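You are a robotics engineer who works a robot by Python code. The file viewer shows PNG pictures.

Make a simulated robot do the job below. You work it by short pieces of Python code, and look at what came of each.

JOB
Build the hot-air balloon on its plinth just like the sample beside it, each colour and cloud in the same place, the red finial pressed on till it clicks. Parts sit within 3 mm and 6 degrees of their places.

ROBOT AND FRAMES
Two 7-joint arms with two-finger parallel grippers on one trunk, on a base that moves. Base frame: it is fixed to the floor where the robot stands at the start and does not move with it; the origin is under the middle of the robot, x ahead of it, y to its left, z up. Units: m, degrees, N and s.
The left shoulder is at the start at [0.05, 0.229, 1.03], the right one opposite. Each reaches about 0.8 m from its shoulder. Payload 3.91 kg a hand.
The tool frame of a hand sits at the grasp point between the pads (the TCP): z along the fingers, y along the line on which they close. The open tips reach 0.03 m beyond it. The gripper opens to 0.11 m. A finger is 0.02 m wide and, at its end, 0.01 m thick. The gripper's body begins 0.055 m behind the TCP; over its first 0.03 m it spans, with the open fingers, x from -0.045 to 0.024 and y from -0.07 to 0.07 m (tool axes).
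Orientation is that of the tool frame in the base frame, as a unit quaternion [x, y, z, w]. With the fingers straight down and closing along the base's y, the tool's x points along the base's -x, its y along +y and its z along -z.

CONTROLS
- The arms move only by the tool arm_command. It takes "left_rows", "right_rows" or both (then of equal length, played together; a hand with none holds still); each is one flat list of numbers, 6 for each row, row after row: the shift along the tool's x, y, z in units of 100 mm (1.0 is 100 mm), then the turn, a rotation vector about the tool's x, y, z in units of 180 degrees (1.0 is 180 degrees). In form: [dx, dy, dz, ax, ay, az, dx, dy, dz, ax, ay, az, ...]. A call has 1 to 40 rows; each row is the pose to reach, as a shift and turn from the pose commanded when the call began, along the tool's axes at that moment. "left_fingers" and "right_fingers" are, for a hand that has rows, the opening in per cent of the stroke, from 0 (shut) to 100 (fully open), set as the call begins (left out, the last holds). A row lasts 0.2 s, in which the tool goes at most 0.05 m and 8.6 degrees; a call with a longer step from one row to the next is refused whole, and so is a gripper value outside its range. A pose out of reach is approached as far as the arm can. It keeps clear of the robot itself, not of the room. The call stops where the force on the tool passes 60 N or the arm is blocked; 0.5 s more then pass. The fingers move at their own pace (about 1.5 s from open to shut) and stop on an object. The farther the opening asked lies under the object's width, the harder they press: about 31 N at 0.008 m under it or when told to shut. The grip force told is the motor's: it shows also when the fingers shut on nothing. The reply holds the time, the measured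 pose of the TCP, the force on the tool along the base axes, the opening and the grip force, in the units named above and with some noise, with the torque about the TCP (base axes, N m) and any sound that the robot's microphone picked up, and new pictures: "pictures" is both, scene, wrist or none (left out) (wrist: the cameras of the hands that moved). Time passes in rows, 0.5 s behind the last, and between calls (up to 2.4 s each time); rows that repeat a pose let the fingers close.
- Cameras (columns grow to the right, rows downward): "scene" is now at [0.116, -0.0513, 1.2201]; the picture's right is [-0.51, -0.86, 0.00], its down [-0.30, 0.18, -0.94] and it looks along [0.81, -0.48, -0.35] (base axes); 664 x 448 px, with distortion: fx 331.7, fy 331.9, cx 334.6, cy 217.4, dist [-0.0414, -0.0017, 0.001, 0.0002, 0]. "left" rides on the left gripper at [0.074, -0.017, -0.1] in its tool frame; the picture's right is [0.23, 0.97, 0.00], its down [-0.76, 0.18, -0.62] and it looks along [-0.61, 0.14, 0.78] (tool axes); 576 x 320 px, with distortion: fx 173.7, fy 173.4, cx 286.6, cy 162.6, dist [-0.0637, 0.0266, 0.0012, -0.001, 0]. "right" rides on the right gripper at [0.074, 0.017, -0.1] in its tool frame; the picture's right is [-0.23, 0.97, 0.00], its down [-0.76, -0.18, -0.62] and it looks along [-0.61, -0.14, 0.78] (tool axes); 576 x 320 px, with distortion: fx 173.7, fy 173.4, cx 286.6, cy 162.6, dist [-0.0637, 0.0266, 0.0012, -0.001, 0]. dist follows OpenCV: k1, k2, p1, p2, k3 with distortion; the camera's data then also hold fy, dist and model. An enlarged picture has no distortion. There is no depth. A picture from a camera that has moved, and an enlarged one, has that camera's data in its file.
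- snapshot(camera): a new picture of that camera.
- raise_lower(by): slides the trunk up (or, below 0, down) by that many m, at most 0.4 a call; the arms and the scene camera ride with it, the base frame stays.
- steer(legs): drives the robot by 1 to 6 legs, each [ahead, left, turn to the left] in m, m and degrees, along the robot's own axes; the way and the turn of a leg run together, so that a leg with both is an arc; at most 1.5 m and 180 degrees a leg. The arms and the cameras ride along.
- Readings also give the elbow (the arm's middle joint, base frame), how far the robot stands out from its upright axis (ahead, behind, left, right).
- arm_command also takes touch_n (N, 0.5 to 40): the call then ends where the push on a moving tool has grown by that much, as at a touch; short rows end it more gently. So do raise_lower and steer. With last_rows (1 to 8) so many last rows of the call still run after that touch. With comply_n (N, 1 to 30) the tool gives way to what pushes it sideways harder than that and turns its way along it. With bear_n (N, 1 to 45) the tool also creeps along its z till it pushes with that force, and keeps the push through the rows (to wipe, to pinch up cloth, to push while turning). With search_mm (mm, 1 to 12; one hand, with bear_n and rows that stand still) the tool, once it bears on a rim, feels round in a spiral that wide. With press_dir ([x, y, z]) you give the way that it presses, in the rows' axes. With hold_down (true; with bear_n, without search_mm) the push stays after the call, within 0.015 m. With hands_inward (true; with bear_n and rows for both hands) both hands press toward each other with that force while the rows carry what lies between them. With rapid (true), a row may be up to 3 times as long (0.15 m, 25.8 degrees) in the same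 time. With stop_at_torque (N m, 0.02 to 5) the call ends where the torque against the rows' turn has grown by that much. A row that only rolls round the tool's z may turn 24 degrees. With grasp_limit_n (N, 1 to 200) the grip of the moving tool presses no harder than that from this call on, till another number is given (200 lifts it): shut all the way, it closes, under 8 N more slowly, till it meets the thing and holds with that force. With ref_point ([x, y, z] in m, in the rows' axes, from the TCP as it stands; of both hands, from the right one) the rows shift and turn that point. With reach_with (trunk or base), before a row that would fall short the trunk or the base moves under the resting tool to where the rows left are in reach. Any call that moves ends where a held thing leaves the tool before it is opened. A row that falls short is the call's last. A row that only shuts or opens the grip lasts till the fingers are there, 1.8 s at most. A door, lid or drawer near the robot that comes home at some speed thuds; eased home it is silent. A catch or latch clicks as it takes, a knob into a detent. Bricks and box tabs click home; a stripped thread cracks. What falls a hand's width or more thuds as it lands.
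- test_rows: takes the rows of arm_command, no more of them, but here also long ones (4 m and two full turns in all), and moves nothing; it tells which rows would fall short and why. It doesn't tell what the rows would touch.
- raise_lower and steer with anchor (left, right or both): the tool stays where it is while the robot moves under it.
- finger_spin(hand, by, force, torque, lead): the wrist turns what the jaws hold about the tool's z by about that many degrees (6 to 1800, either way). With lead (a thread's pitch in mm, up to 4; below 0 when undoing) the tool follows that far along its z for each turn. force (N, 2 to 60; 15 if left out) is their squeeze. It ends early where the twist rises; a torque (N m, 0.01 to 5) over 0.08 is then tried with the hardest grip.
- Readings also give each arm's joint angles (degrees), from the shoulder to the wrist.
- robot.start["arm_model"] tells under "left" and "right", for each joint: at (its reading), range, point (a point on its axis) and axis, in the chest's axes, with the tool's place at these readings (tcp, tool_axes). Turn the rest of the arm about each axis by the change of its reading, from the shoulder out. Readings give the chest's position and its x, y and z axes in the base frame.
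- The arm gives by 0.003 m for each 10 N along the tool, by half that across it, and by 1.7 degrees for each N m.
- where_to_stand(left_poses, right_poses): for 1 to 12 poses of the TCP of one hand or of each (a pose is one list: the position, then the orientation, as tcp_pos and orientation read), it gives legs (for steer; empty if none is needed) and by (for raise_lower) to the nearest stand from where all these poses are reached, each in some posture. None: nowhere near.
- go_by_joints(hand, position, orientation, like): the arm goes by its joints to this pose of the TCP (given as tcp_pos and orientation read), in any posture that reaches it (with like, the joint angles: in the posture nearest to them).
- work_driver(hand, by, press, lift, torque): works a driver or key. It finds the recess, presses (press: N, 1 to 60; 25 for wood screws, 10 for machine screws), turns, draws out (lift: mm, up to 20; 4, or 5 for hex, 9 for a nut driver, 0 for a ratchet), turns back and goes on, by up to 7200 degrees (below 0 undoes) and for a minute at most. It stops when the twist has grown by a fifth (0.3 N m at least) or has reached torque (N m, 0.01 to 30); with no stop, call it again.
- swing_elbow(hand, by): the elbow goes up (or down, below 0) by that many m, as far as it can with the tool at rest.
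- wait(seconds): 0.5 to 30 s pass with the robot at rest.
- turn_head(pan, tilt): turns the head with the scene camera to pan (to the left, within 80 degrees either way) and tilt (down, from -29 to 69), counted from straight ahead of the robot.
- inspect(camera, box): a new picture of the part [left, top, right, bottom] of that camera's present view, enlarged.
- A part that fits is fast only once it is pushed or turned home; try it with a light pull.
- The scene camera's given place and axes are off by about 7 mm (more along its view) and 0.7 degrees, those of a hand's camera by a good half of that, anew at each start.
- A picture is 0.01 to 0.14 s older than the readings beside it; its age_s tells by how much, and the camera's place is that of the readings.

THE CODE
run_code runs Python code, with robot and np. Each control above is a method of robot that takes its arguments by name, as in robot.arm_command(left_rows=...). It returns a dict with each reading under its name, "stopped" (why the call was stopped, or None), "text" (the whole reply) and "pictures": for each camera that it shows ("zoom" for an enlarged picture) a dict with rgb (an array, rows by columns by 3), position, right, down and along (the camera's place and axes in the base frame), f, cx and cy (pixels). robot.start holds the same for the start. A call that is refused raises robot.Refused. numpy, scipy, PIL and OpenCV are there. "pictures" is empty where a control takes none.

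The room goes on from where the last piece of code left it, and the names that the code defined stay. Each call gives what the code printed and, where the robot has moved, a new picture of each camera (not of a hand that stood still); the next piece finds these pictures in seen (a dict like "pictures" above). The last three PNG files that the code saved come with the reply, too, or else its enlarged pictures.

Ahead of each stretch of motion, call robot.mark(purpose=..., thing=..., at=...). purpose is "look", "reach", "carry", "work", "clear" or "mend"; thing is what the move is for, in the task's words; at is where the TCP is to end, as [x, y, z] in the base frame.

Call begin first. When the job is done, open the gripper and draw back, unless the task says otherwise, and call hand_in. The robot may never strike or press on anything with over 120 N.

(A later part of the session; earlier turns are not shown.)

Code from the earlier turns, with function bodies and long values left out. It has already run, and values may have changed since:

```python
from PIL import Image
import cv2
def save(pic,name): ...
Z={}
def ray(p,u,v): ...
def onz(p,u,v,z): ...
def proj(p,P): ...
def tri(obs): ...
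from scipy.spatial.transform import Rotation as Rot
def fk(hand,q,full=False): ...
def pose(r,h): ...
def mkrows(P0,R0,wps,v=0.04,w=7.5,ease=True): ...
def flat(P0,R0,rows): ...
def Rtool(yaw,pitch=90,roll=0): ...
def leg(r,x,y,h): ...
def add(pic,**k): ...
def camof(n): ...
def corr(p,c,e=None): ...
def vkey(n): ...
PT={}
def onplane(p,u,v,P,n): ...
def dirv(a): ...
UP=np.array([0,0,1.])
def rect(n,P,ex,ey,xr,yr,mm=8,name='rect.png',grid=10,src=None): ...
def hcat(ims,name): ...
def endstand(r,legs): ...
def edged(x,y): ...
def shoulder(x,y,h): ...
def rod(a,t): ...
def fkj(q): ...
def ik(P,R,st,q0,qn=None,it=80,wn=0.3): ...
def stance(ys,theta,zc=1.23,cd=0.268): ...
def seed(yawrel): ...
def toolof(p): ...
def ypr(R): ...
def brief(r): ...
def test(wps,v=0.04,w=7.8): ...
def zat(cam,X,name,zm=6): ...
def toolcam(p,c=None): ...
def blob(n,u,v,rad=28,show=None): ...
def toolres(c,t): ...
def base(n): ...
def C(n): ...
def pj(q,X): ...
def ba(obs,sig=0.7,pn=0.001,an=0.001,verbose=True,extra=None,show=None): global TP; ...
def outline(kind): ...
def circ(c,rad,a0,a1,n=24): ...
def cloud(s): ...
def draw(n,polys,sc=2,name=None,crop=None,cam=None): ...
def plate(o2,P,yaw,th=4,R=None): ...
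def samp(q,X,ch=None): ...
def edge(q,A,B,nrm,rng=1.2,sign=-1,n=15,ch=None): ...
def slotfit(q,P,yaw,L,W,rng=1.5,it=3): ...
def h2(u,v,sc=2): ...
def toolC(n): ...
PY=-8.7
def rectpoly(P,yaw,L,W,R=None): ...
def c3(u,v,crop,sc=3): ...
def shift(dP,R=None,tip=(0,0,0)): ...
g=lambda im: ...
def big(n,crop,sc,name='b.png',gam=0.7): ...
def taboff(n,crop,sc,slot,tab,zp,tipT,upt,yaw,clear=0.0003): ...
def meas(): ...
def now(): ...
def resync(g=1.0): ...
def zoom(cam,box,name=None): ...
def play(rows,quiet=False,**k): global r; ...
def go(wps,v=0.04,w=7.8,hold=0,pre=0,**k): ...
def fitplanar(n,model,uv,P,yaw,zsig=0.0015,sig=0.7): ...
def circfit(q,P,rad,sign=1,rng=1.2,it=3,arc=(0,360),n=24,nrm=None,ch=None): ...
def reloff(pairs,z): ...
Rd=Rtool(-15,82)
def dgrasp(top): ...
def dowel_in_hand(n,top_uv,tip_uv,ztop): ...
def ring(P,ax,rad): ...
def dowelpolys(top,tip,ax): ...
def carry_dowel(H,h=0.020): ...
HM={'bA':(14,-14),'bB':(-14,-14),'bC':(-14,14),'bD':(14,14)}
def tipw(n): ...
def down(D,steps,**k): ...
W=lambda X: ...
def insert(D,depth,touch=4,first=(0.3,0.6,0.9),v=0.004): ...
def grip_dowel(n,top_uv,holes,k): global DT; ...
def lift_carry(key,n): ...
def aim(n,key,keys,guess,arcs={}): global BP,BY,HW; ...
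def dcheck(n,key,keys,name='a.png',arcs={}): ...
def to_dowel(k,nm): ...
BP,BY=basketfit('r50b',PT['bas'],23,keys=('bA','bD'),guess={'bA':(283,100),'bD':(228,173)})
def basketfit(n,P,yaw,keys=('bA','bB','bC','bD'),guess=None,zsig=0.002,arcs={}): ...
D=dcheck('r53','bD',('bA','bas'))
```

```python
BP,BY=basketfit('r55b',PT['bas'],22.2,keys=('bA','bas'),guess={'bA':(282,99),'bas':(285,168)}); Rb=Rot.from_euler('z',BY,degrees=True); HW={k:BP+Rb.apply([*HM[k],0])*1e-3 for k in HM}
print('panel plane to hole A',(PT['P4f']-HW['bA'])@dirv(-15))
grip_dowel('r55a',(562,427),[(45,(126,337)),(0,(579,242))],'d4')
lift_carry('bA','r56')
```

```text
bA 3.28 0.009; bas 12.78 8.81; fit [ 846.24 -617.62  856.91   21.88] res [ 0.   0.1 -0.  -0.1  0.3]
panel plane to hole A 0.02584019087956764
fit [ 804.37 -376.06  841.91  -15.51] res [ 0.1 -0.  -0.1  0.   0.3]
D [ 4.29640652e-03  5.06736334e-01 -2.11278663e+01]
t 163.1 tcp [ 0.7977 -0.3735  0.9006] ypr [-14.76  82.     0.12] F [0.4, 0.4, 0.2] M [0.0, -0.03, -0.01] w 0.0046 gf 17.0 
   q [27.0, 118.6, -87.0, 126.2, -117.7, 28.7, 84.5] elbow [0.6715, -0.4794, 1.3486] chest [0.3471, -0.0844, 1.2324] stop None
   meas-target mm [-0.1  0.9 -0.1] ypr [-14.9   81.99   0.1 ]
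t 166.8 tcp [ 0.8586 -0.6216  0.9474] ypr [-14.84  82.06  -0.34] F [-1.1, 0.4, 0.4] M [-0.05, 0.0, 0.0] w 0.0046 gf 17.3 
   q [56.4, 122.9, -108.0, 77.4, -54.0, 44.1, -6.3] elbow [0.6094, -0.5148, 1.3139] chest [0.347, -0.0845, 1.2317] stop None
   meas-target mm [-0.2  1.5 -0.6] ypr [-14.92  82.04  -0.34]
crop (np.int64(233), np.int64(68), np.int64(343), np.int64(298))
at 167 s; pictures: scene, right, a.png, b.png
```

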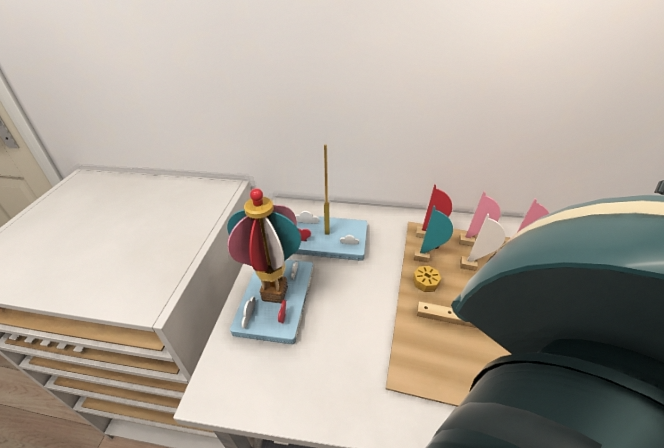

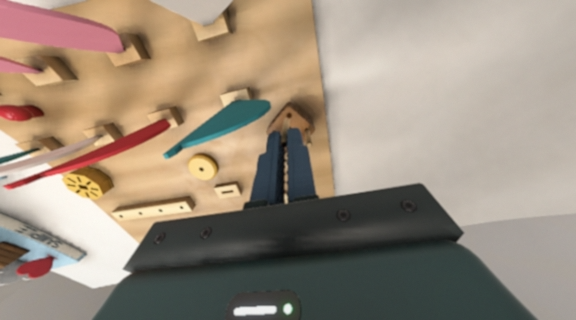

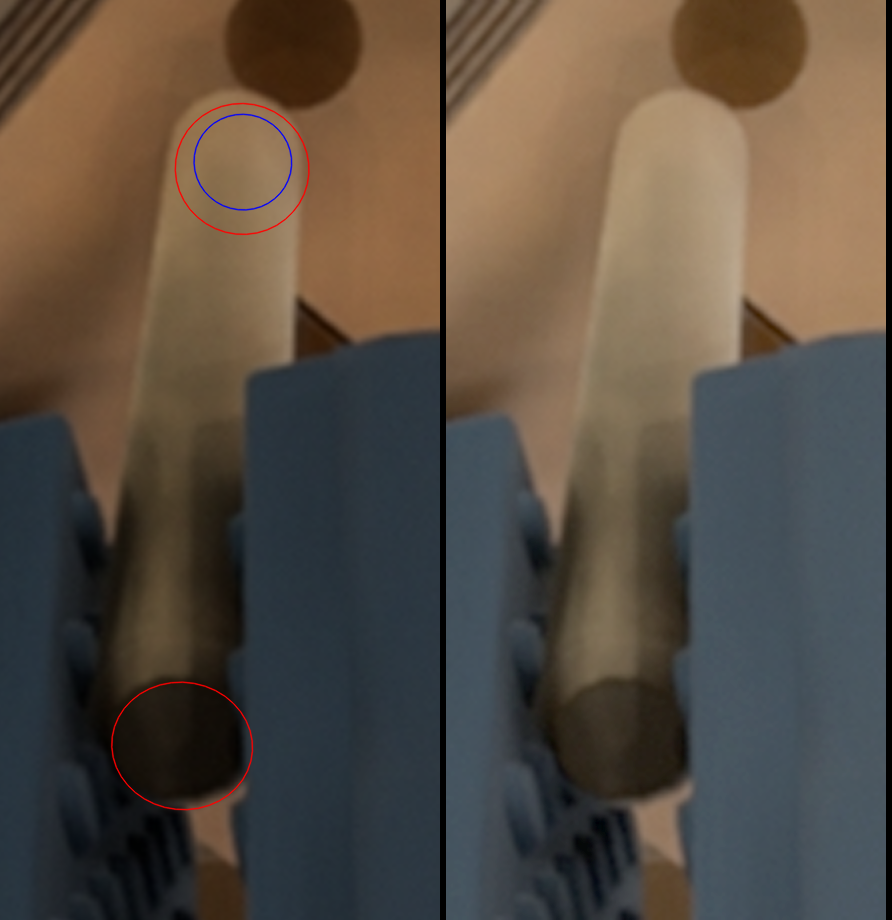

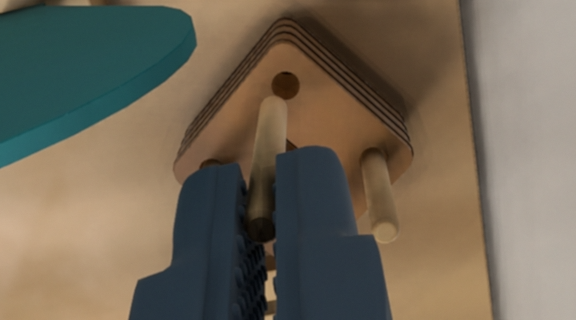

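```python
cr4=(233,68)
topT,tipT,axT=dowel_in_hand('r56h',c3(177,738,cr4,4),c3(236,153,cr4,4),0.0149)
c,rd,e=circfit(C('r56'),onz(C('r56'),286,85,0.8563),3.3,rng=0.8,arc=(-130,95)); D=c-tipw('r56'); print(rd,e,D*1000)
down(D+[0,0,0.003],(0.25,0.5,0.72,0.88,0.97,1),pictures='none')
def onecheck(n,c0):
    p=zat('right',c0,n,6); c,rd,e=circfit(C(n),c0,3.3,rng=1.8,arc=(-75,45)); D=c-tipw(n); print(rd,e,'D',D*1000)
    Pq,Rq=toolC(n); W=lambda X:Pq+Rq.apply(X); u,v=pj(C(n),c)[0].astype(int); crop=(u-45,v-35,u+45,v+60)
    hcat([draw(n,dowelpolys(W(topT),W(tipT),Rq.apply(axT))+[(ring(c,UP,3.3),(0,255,0))],sc=7,crop=crop),big(n,crop,7,None,0.7)],'a.png'); return D
D=onecheck('r57',c)
```

```text
top [ 4.45 -0.28 14.9 ] tip [-2.79  0.17 74.46] lean x,y deg [-6.93  0.44]
3.28654951086053 0.01555904941586718 [ -0.91245082  -1.90557486 -16.55186368]
t 168.2 tcp [ 0.8577 -0.6241  0.9327] ypr [-14.84  82.06  -0.34] F [-0.7, 0.4, -0.5] M [-0.05, -0.02, -0.01] w 0.0046 gf 17.1 
   q [58.0, 121.4, -111.0, 75.9, -53.1, 42.6, -7.4] elbow [0.6134, -0.5196, 1.3001] chest [0.3469, -0.0845, 1.2317] stop None
   meas-target mm [ 0.7  0.2 -1. ] ypr [-14.96  81.97  -0.29]
4.497112915051642 0.1278170739666099 D [-1.35876379  0.22100792 -3.01580545]
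at 168 s; pictures: scene, right, a.png
```

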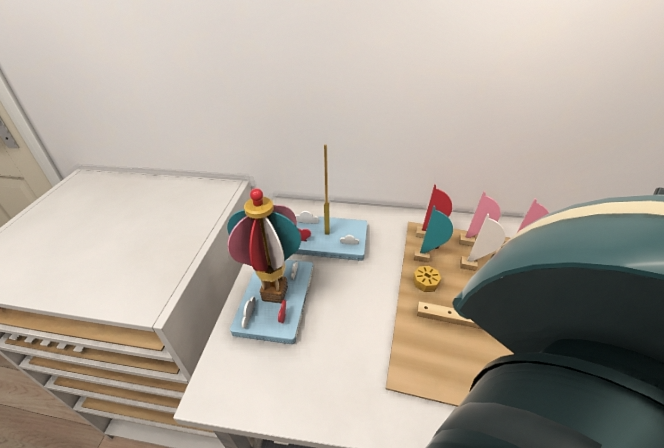

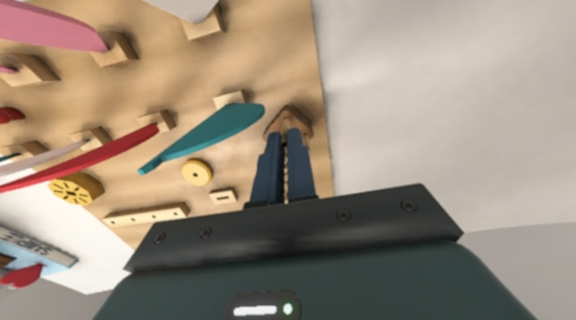

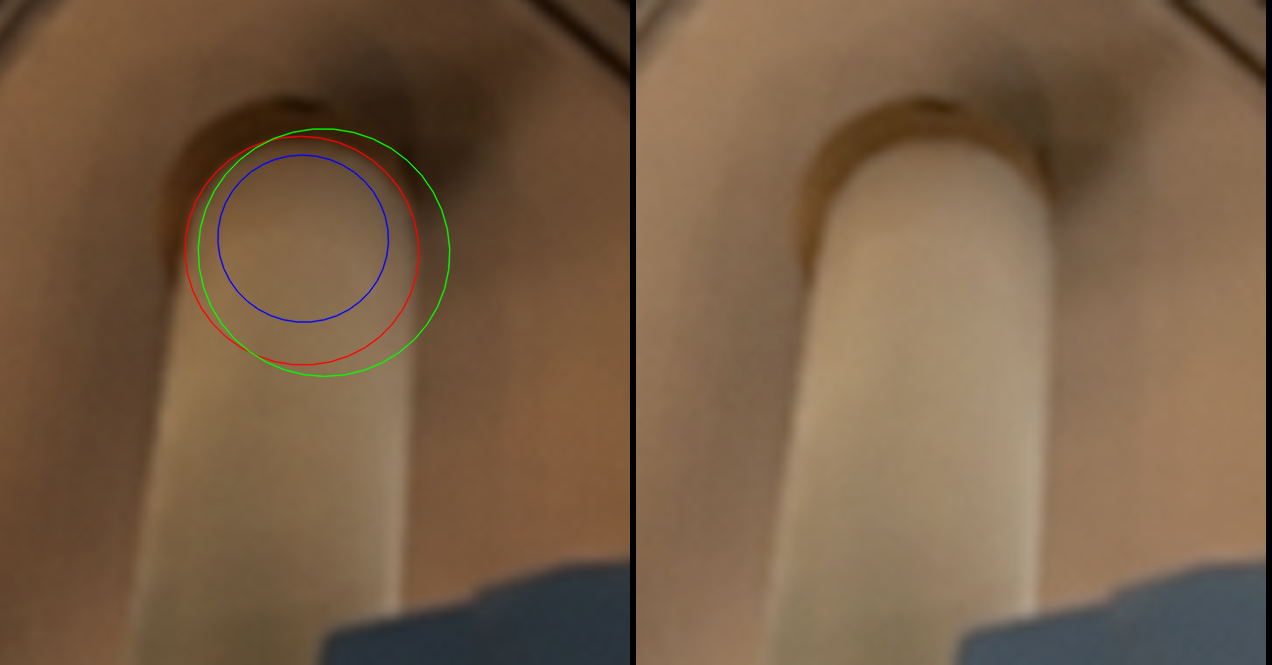

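```python
cg=tipw('r57')+D; uv=pj(C('r57'),cg)[0]+np.array([-40,-32])/7
D=onz(C('r57'),*uv,cg[2]+0.0004)-tipw('r57'); print(D*1000)
robot.mark(purpose="work", thing="fourth dowel", at=[float(x) for x in now()[0]-[0,0,0.024]])
insert(D*[0.8,0.8,1],0.0228,touch=7)
p=zat('right',BP,'r58',4)
```

```text
[-0.02443614  0.68137338 -2.61580545]
t 170.6 tcp [ 0.8584 -0.6253  0.9085] ypr [-14.84  82.06  -0.34] F [1.1, 0.6, 0.5] M [0.01, -0.01, -0.04] w 0.0046 gf 16.9 
   q [61.4, 119.1, -115.6, 74.0, -52.8, 40.6, -8.1] elbow [0.6232, -0.518, 1.2893] chest [0.3464, -0.0851, 1.2301] stop None
   meas-target mm [ 1.4 -0.8  0.5] ypr [-15.02  82.01  -0.37]
   went [  0.7  -0.5 -23.9] past the mouth 21.3
at 171 s; pictures: scene, right, 521_zoom.png
```

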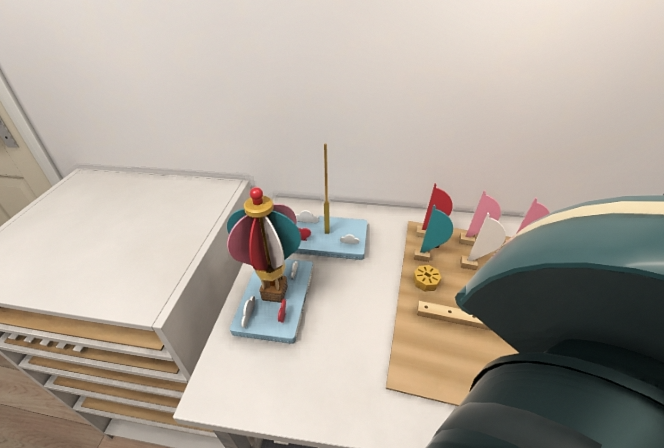

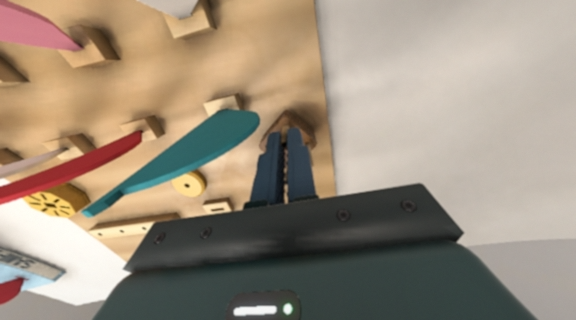

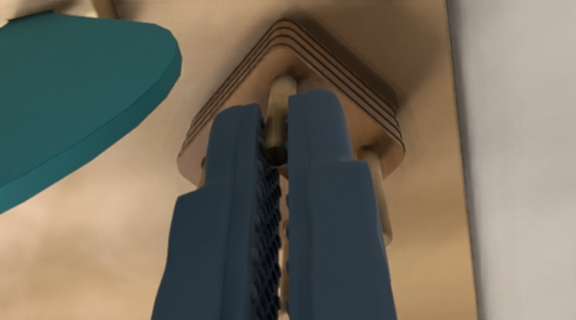

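```python
Pt,Rt=np.array([1.1048,-0.0001,0.9719]),Rtool(80.85,100)
rect('s13a',Pt+Rt.apply([0,0.005,0]),Rt.apply([-1,0,0]),-Rt.apply([0,0,1]),(-130,80),(-40,250),mm=3,name='a.png')
def side(P,yaw,pitch,h,along=0.0):
    R=Rtool(yaw,pitch); return np.array(P)+along*dirv(yaw)+[0,0,h]-R.apply([0,0,0.0295]),R
GB,RB=side([BP[0],BP[1],0.8265],BY,46,0.018)
MX=np.array([1.0604,-0.0523,0.8398]); TB,RT=side(MX,PY+90,46,0.018)
P0,R0=now(); zb=RB.apply([0,0,1])
wa=[(P0+[0,0,0.04],Rd),(P0+[-0.035,-0.01,0.06],Rtool(0,70)),(GB-0.075*zb+[0,0,0.025],Rtool(BY-4,50)),(GB-0.04*zb,RB)]
wb=[(GB+[0,0,0.03],RB),(GB+[-0.01,0.01,0.17],RB),([0.88,-0.40,1.10],Rtool(45,46)),([1.0,-0.18,1.135],Rtool(72,46)),(TB+[0,0,0.26],RT)]
test(wa+[(GB,RB)]); test(wa+[(GB,RB)]+wb+[(TB,RT)])
```

```text
11 every row is in reach
37 right hand would fall short: row 35, 36, 37 (row 35: joint 1 at its end (1 is at the shoulder); short by 0.026 m and 0.0 degrees; another posture of the arm reaches the last pose; with reach_with the robot looks for a place from which the rows are in reach)
at 171 s; pictures: scene, a.png
```

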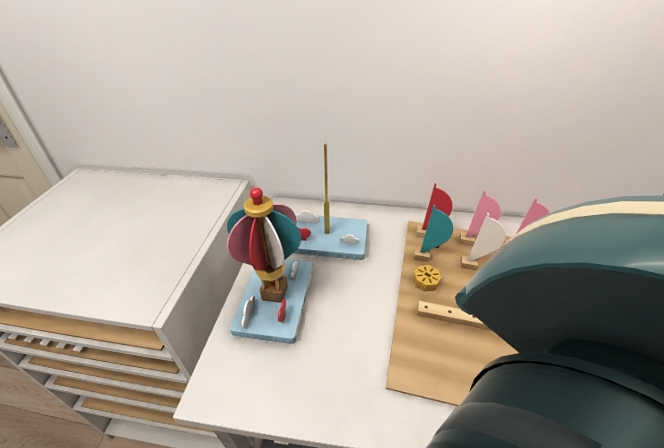

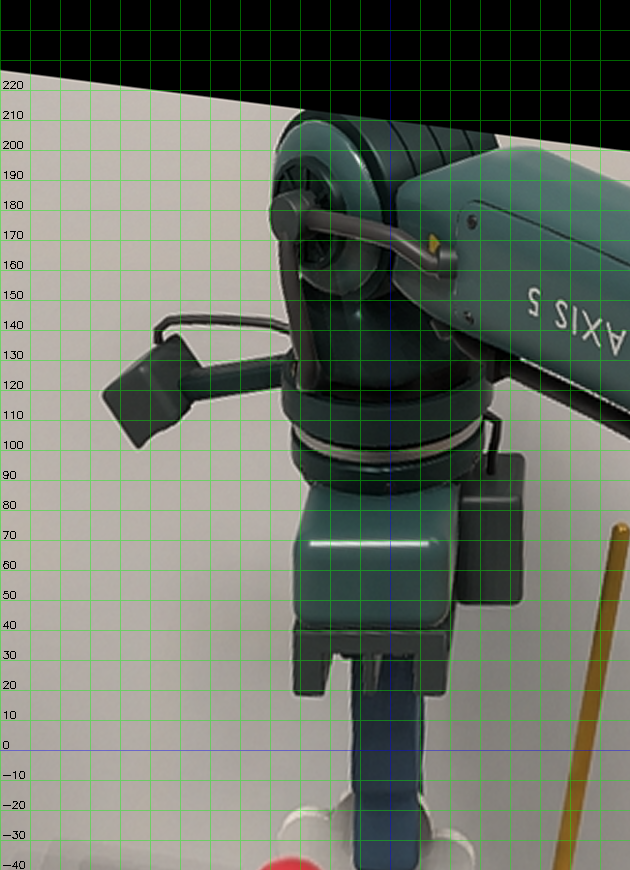

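```python
GB,RB=side([BP[0],BP[1],0.8265],BY,50,0.018); TB,RT=side(MX,PY+90,50,0.018); zb=RB.apply([0,0,1])
wa=[(P0+[0,0,0.04],Rd),(P0+[-0.035,-0.01,0.06],Rtool(0,72)),(GB-0.07*zb+[0,0,0.025],Rtool(BY-4,54)),(GB-0.04*zb,RB)]
def carryB(G,R,v):
    a=[(G+[0,0,0.03],R),(G+[-0.015,0.015,0.09],R)]
    if v==0: a+=[([0.84,-0.42,0.98],Rtool(45,50)),([0.92,-0.22,1.0],Rtool(68,50)),([1.0,-0.13,1.04],Rtool(78,50)),([1.03,-0.11,1.12],RT)]
    if v==1: a+=[([0.84,-0.42,0.96],Rtool(45,50)),([0.92,-0.20,0.97],Rtool(68,50)),([1.01,-0.12,1.0],Rtool(78,50)),([1.04,-0.11,1.12],RT)]
    if v==2: a+=[([0.85,-0.56,1.04],Rtool(30,50)),([0.98,-0.44,1.06],Rtool(50,50)),([1.06,-0.25,1.07],Rtool(72,50)),([1.05,-0.12,1.12],RT)]
    return a+[(TB+[0,0,0.26],RT)]
for v in (0,1,2): print(v,end=' '); test(wa+[(GB,RB)]+carryB(GB,RB,v)+[(TB,RT)])
```

```text
0 37 every row is in reach
1 38 every row is in reach
2 37 every row is in reach
at 171 s; pictures: scene
```

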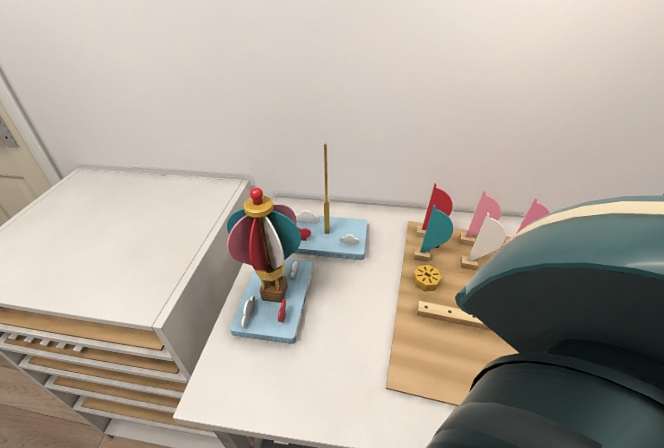

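```python
robot.mark(purpose="clear", thing="fourth dowel", at=[float(x) for x in wa[0][0]])
go(wa[:1],pre=2,v=0.025,right_fingers=10,pictures='none',quiet=True)
robot.mark(purpose="reach", thing="basket", at=[float(x) for x in GB])
go(wa[1:],right_fingers=53,pictures='none')
p=zat('right',BP+[0,0,0.005],'r59',3.5); Image.fromarray(cv2.resize(p['rgb'],None,fx=2,fy=2,interpolation=cv2.INTER_CUBIC)).save('b.png')
```

```text
t 174.3 tcp [ 0.8022 -0.6337  0.8976] ypr [22.16 50.03 -0.17] F [-0.3, 0.7, 0.3] M [0.02, -0.05, -0.02] w 0.0582 gf 0.1 
   q [96.3, 144.2, -124.5, 72.3, -37.2, 43.8, -84.4] elbow [0.4791, -0.5297, 1.1975] chest [0.3469, -0.0841, 1.2329] stop None
   meas-target mm [-2.5  0.8 -0.3] ypr [22.08 49.94 -0.3 ]
at 174 s; pictures: scene, right, b.png
```

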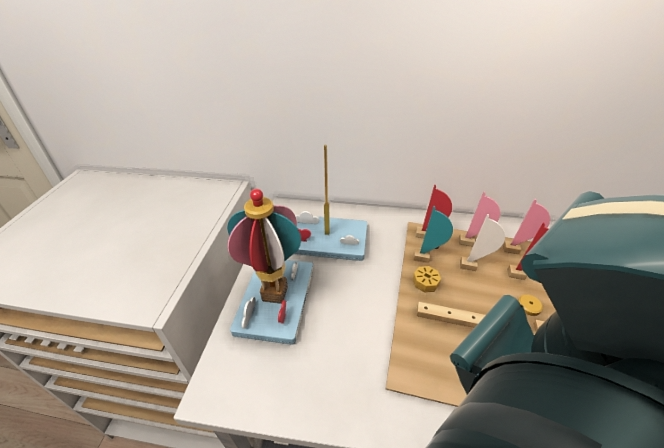

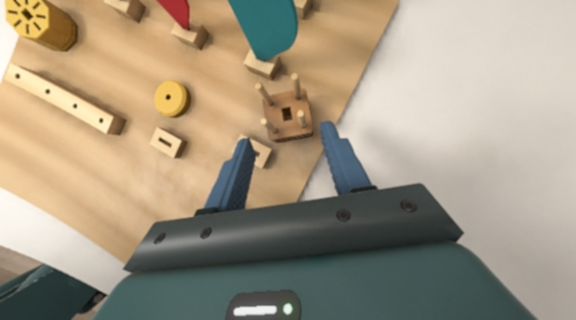

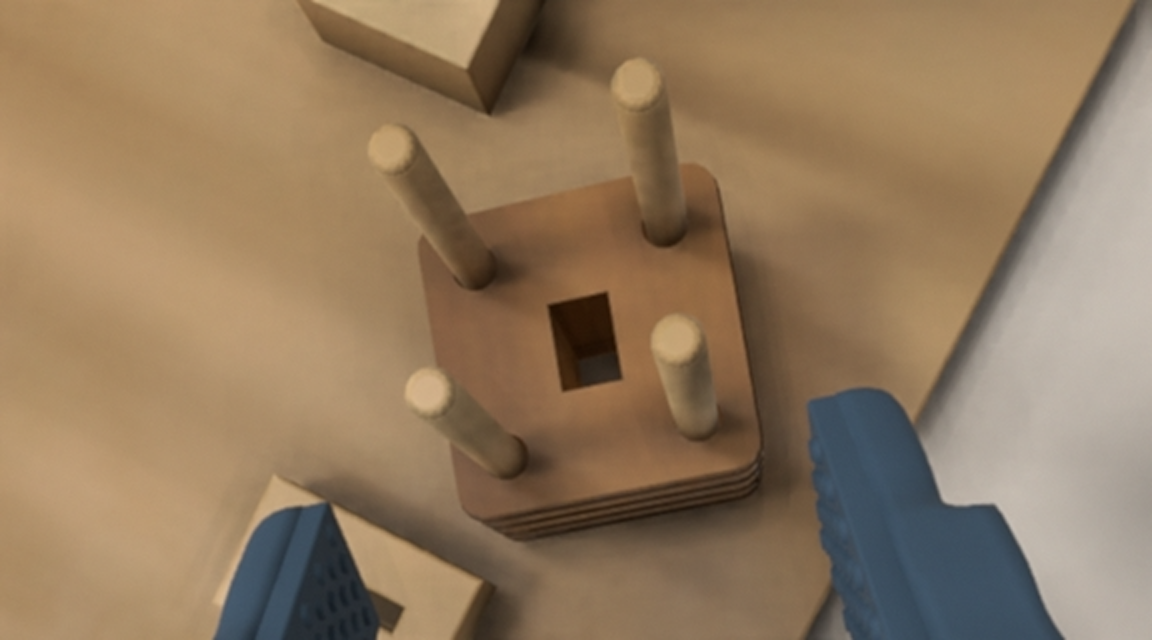

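```python
BP,BY=fitplanar('r59',[(6.4,4.4,0),(6.4,-4.4,0),(-6.4,-4.4,0),(-6.4,4.4,0),(14,14,39),(14,-14,39),(-14,-14,39),(-14,14,39)],[h2(*x) for x in [(548,305),(608,291),(622,379),(562,391),(391,148),(636,82),(678,338),(428,391)]],BP,BY,zsig=0.001)
GB,RB=side(BP-[0,0,0.030],BY,50,0.018)
robot.mark(purpose="reach", thing="basket", at=[float(x) for x in GB])
go([(GB,RB)],v=0.015,pictures='none')
play([now()]*3,right_fingers=0,grasp_limit_n=20,pictures='none')
p=zat('right',BP+[0,0,0.005],'r60',3.5); Image.fromarray(cv2.resize(p['rgb'],None,fx=2,fy=2,interpolation=cv2.INTER_CUBIC)).save('b.png')
```

```text
fit [ 848.19 -619.27  857.11   21.44] res [-0.4 -0.  -0.4  0.5  0.3  0.4  0.1  0.9 -1.  -1.9 -0.4  1.8  0.6 -0.7
  1.2 -0.6  0.2]
t 175.6 tcp [ 0.8292 -0.6265  0.868 ] ypr [21.71 50.04 -0.33] F [1.7, -0.4, 0.4] M [-0.03, 0.02, 0.0] w 0.0582 gf 0.1 
   q [102.3, 139.9, -129.2, 67.6, -37.9, 41.4, -84.2] elbow [0.505, -0.5287, 1.1684] chest [0.347, -0.0841, 1.2329] stop None
   meas-target mm [-1.5 -0.2 -0.1] ypr [21.6  50.   -0.34]
t 177.2 tcp [ 0.8292 -0.6264  0.8679] ypr [21.67 50.06 -0.22] F [0.3, 0.3, -0.9] M [-0.02, -0.03, -0.04] w 0.0431 gf 18.2 
   q [102.3, 139.9, -129.2, 67.6, -37.9, 41.4, -84.2] elbow [0.505, -0.5287, 1.1684] chest [0.347, -0.0841, 1.2329] stop None
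   meas-target mm [-1.1 -0.1 -0.2] ypr [21.59 50.01 -0.29]
at 177 s; pictures: scene, right, b.png
```

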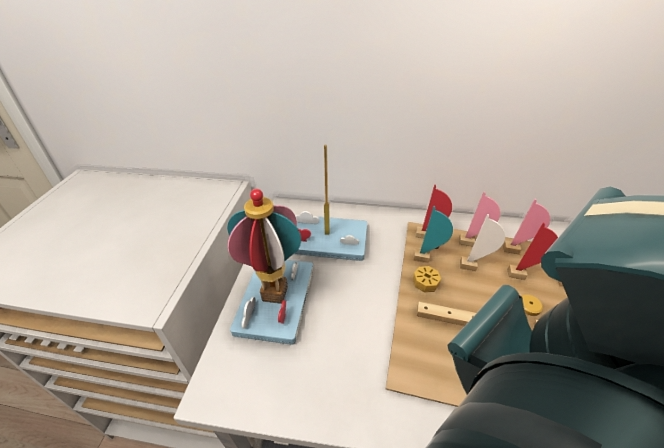

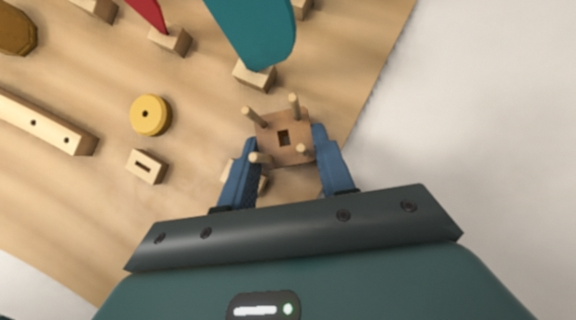

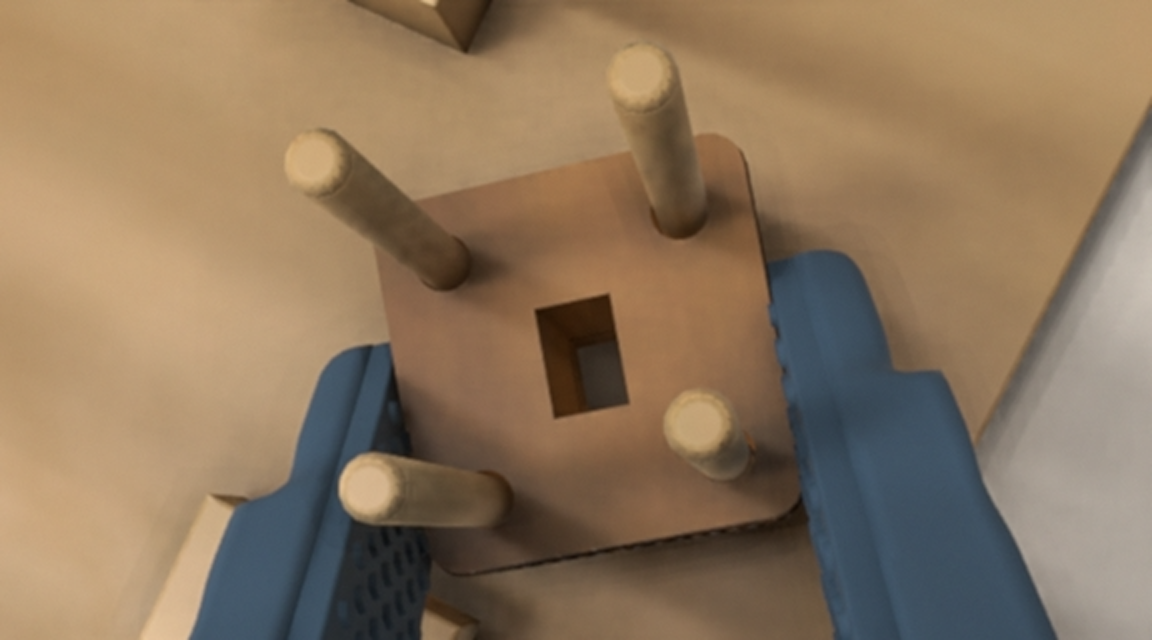

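```python
B2,Y2=fitplanar('r60',[(6.4,4.4,0),(6.4,-4.4,0),(-6.4,-4.4,0),(-6.4,4.4,0),(14,14,39),(14,-14,39),(-14,-14,39),(-14,14,39)],[h2(*x) for x in [(535,310),(610,293),(629,404),(554,418),(316,161),(642,76),(699,423),(369,489)]],BP,BY,zsig=0.001)
Pq,Rq=toolC('r60'); holeT=Rq.inv().apply(B2-[0,0,0.030]-Pq); RinT=Rq.inv()*Rot.from_euler('z',Y2,degrees=True); print(holeT*1000, ypr(Rq))
RT=Rot.from_euler('z',PY+90,degrees=True)*RinT.inv(); TB=MX-RT.apply(holeT); print(ypr(RT),TB)
G,R=now()
wb=[(G+[0,0,0.03],R),(G+[-0.015,0.015,0.10],R),([0.85,-0.56,1.055],Rtool(30,50)),([0.98,-0.44,1.07],Rtool(50,50)),([1.06,-0.25,1.085],Rtool(72,50)),([1.053,-0.125,1.14],RT),(TB+[0,0,0.262],RT),(TB+[0,0,0.255],RT)]
assert test(wb+[(TB,RT)])
robot.mark(purpose="carry", thing="basket", at=[float(x) for x in TB])
go(wb,v=0.033,w=6,pictures='none')
p=zat('right',MX+[0,0,0.27],'r61',3.5); p=zat('scene',MX+[0,0,0.25],'s61',6)
Image.fromarray(cv2.resize(Z['r61']['rgb'],None,fx=2,fy=2,interpolation=cv2.INTER_CUBIC)).save('a.png'); Image.fromarray(cv2.resize(Z['s61']['rgb'],None,fx=2,fy=2,interpolation=cv2.INTER_CUBIC)).save('b.png')
```

```text
fit [ 847.26 -619.53  857.35   21.52] res [ 0.   0.1 -0.2  1.   0.4  0.6  0.3  1.2 -1.9 -2.3 -1.3  2.9  2.3 -0.8
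  0.4 -1.9  0.2]
[-11.86258885   0.25145285  42.69593217] [21.53580077 49.9783122  -0.32827199]
[81.31352736 49.9783122  -0.32827199] [ 1.05760514 -0.07045827  0.88012608]
28 every row is in reach
t 182.9 tcp [ 1.0588 -0.0696  1.1353] ypr [80.98 50.23 -0.33] F [1.5, -0.6, 0.0] M [-0.01, 0.0, 0.0] w 0.0431 gf 18.1 
   q [75.0, 70.7, -59.1, 73.6, -73.9, 73.9, -40.4] elbow [0.8083, -0.3678, 1.2105] chest [0.3467, -0.087, 1.2301] stop None
   meas-target mm [ 1.9 -0.3  0.2] ypr [81.04 50.11 -0.51]
at 183 s; pictures: scene, right, a.png, b.png
```

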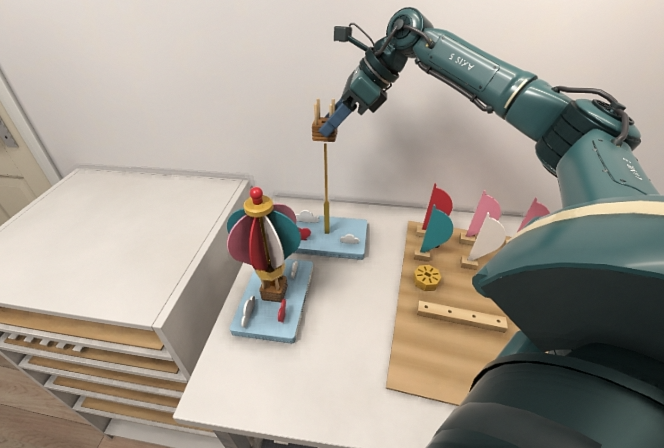

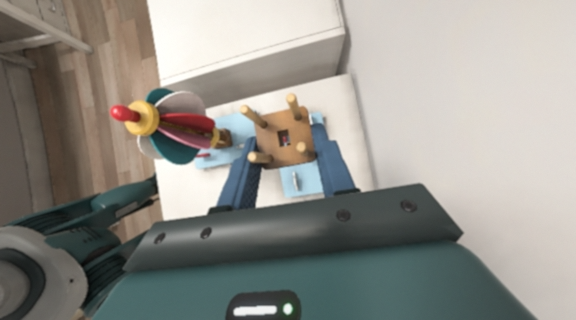

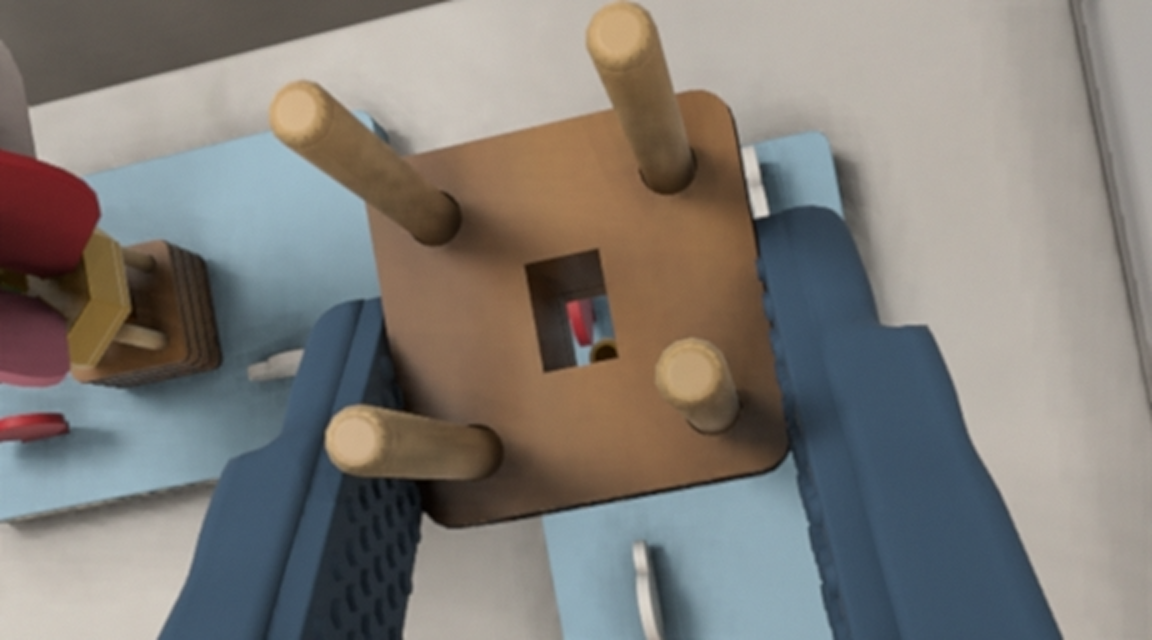

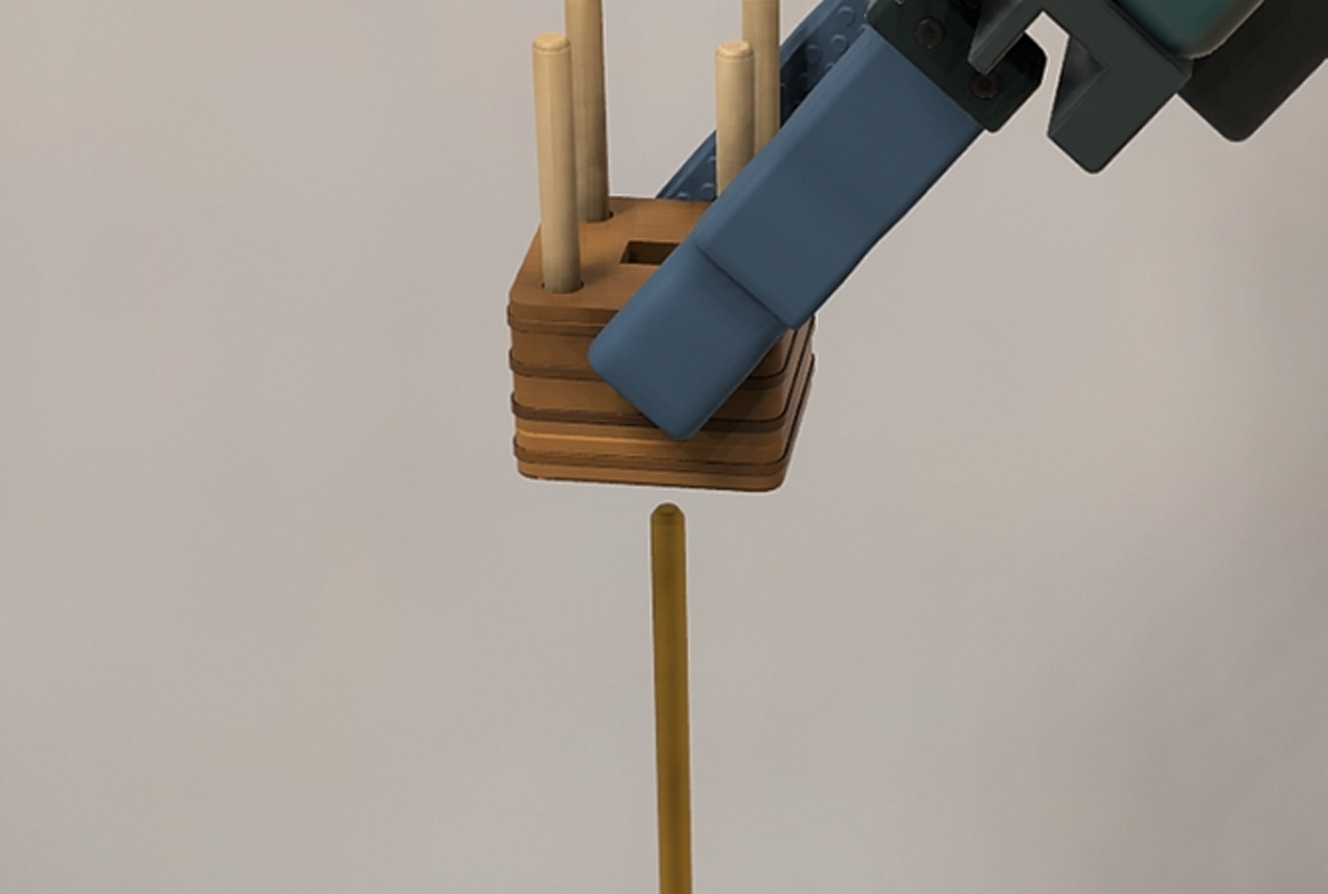

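```python
robot.mark(purpose="carry", thing="basket", at=[float(x) for x in TB])
r=robot.swing_elbow(hand='right',by=0.09); brief(r)
p=zat('right',MX+[0,0,0.26],'r62',6); p=zat('scene',MX+[0,0,0.25],'s62',6)
Pq,Rq=toolC('r62'); Hb=Pq+Rq.apply(holeT); yb=ypr(Rq)[0]
draw('r62',[(rectpoly(Hb+[0,0,0.03],yb,12.8,8.8),(0,255,0)),(rectpoly(Hb,yb,12.8,8.8),(0,255,255)),(ring(np.array([Hb[0],Hb[1],1.0797]),UP,1.5),(255,0,0))],sc=5,crop=(220,70,360,230),name='a.png');
```

```text
t 184.9 tcp [ 1.0588 -0.0709  1.135 ] ypr [81.23 50.12 -0.33] F [-0.3, 0.4, -0.4] M [0.0, 0.02, -0.03] w 0.0431 gf 18.1 
   q [126.0, 69.0, -131.4, 73.7, -46.4, 58.2, -50.1] elbow [0.7999, -0.3721, 1.292] chest [0.3459, -0.0858, 1.2321] stop None
at 185 s; pictures: scene, a.png
```

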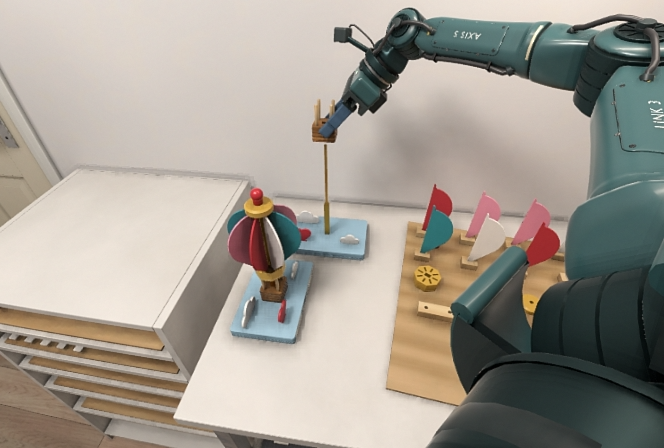

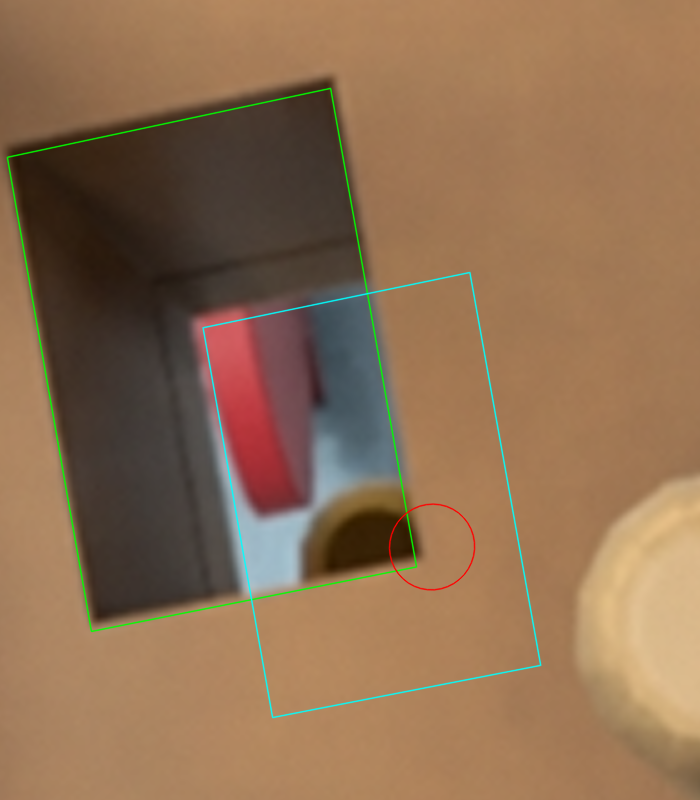

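```python
tipm=onz(C('r62'),*c3(380,562,(220,70),5),1.0797); D=tipm-Hb; print(D*1000)
P0,R0=now(); lat=np.array([D[0],D[1],0]); z1=(MX[2]+0.106)-Hb[2]
zs=[-0.002,-0.005,-0.009,-0.013,-0.017,-0.021]+list(np.linspace(-0.026,z1,26))
rows=[(P0+lat*min(1,(i+1)/2)+[0,0,z],R0) for i,z in enumerate(zs)]
robot.mark(purpose="work", thing="basket", at=[float(x) for x in TB])
play(rows,touch_n=4,pictures='none')
Pq,Rq=now(); p=zat('right',Pq+Rq.apply(holeT)+[0,0,0.03],'r63',4); p=zat('scene',MX+[0,0,0.11],'s63',6)
Image.fromarray(cv2.resize(Z['r63']['rgb'],None,fx=2,fy=2,interpolation=cv2.INTER_CUBIC)).save('a.png'); Image.fromarray(cv2.resize(Z['s63']['rgb'],None,fx=2,fy=2,interpolation=cv2.INTER_CUBIC)).save('b.png')
```

```text
[ -1.88625352   0.11488757 -15.17198103]
t 191.8 tcp [ 1.0567 -0.0699  0.9858] ypr [81.19 50.23 -0.43] F [1.0, -0.3, -0.1] M [-0.03, 0.02, -0.01] w 0.0431 gf 18.2 
   q [96.8, 69.2, -119.5, 71.9, -42.2, 43.3, -62.4] elbow [0.8155, -0.356, 1.2349] chest [0.3461, -0.0852, 1.2306] stop None
   meas-target mm [ 0.1  0.6 -0.6] ypr [81.13 50.12 -0.5 ]
at 192 s; pictures: scene, right, a.png, b.png
```

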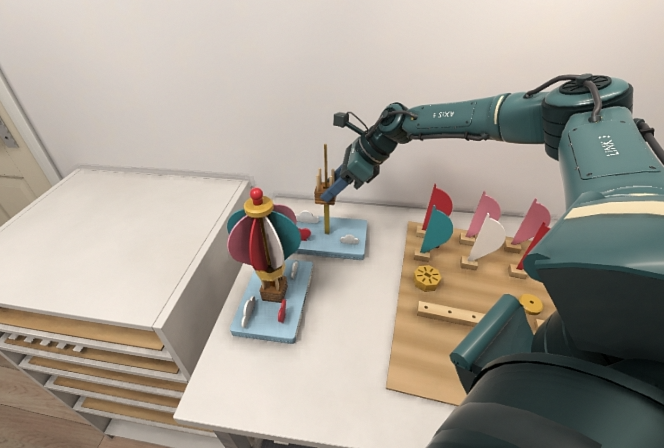

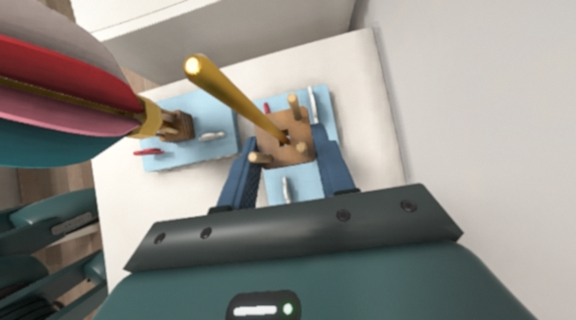

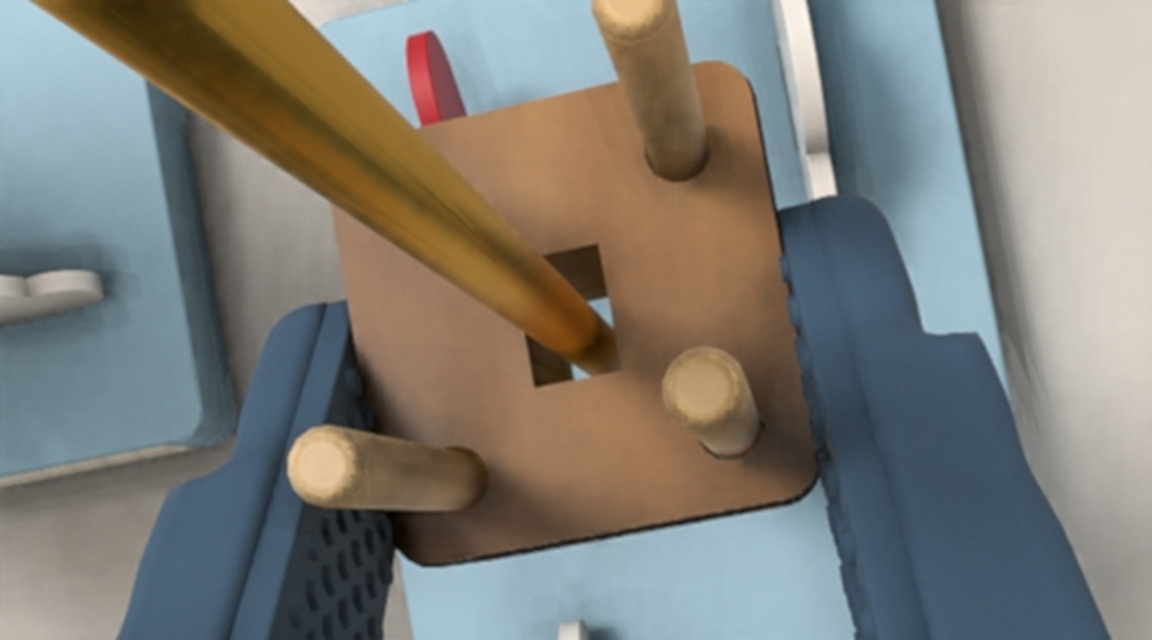

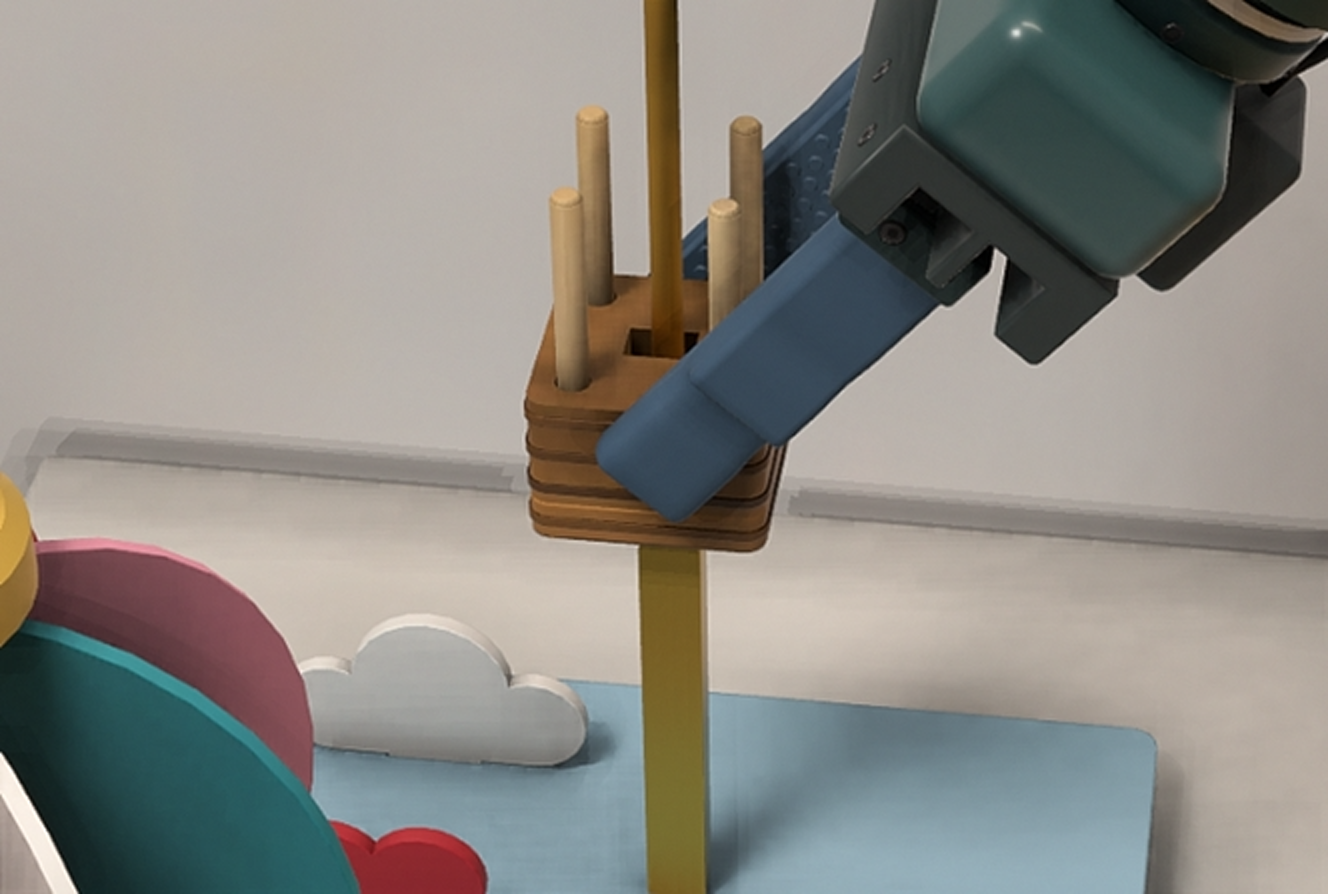

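```python
Pq,Rq=toolC('r63'); Hb=Pq+Rq.apply(holeT); yb=ypr(Rq)[0]
def cyl(P,rad,hs): return [(ring(P+[0,0,h],UP,rad),(255,0,0)) for h in hs]
draw('r63',[(rectpoly(Hb+[0,0,0.03],yb,12.8,8.8),(0,255,0))]+cyl(Hb,3,(0.0,0.015,0.03,0.05,0.07,0.085)),sc=3,crop=(20,0,360,230),name='a.png');
```

```text
at 192 s; pictures: a.png
```

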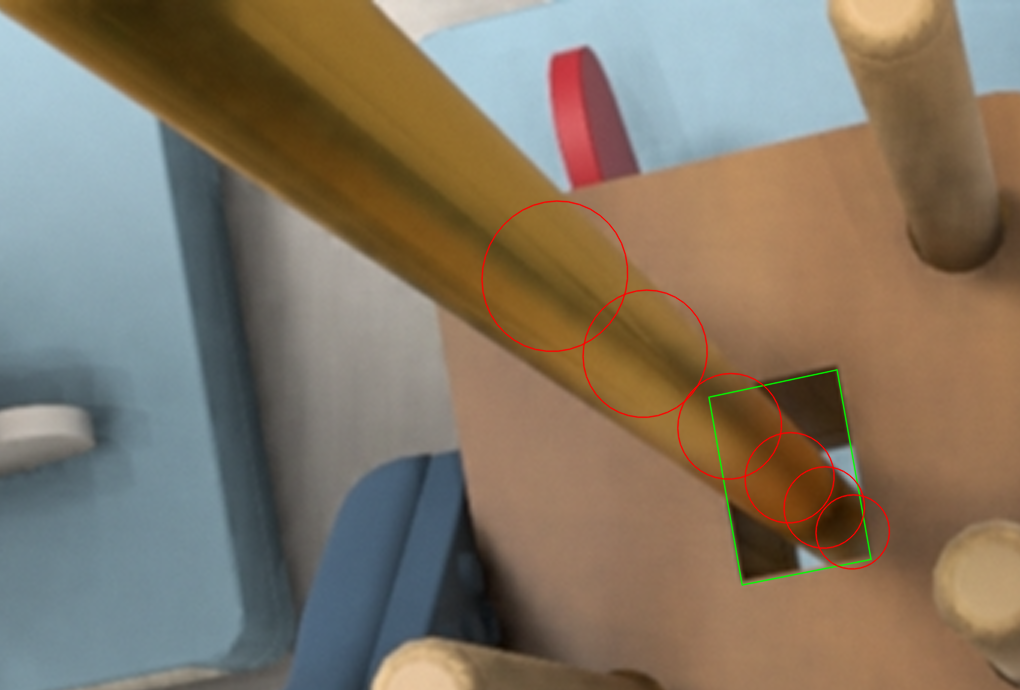

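```python
P0,R0=now(); lat=-0.0003*dirv(PY)-0.0002*dirv(PY+90); z1=MX[2]-Hb[2]
zs=list(np.arange(-0.003,-0.024,-0.003))+list(np.arange(-0.026,z1+0.004,-0.005))+[z1+0.002,z1-0.0005,z1-0.0025]
rows=[(P0+lat+[0,0,z],R0) for z in zs]
play(rows,touch_n=8,pictures='none'); print(TB)
p=zat('scene',MX+[0,0,0.04],'s64',6); Image.fromarray(cv2.resize(Z['s64']['rgb'],None,fx=2,fy=2,interpolation=cv2.INTER_CUBIC)).save('b.png')
```

```text
t 197.8 tcp [ 1.0571 -0.0719  0.881 ] ypr [81.28 49.86 -0.25] F [-0.7, -0.2, 3.2] M [-0.05, -0.03, 0.03] w 0.0431 gf 18.2 
   q [77.7, 62.2, -114.4, 60.9, -27.1, 36.7, -80.2] elbow [0.8239, -0.3253, 1.1887] chest [0.3464, -0.0852, 1.2294] stop stopped in row 26 (right hand): the force on the tool changed by as much as was asked; the commanded pose now lies on the row's line, as far along as the tool got
   > stopped in row 26 (right hand): the force on the tool changed by as much as was asked; the commanded pose now lies on the row's line, as far along as the tool got
   meas-target mm [ 0.8 -1.2  3.4] ypr [81.18 49.9  -0.28]
[ 1.05760514 -0.07045827  0.88012608]
at 198 s; pictures: scene, right, b.png
```

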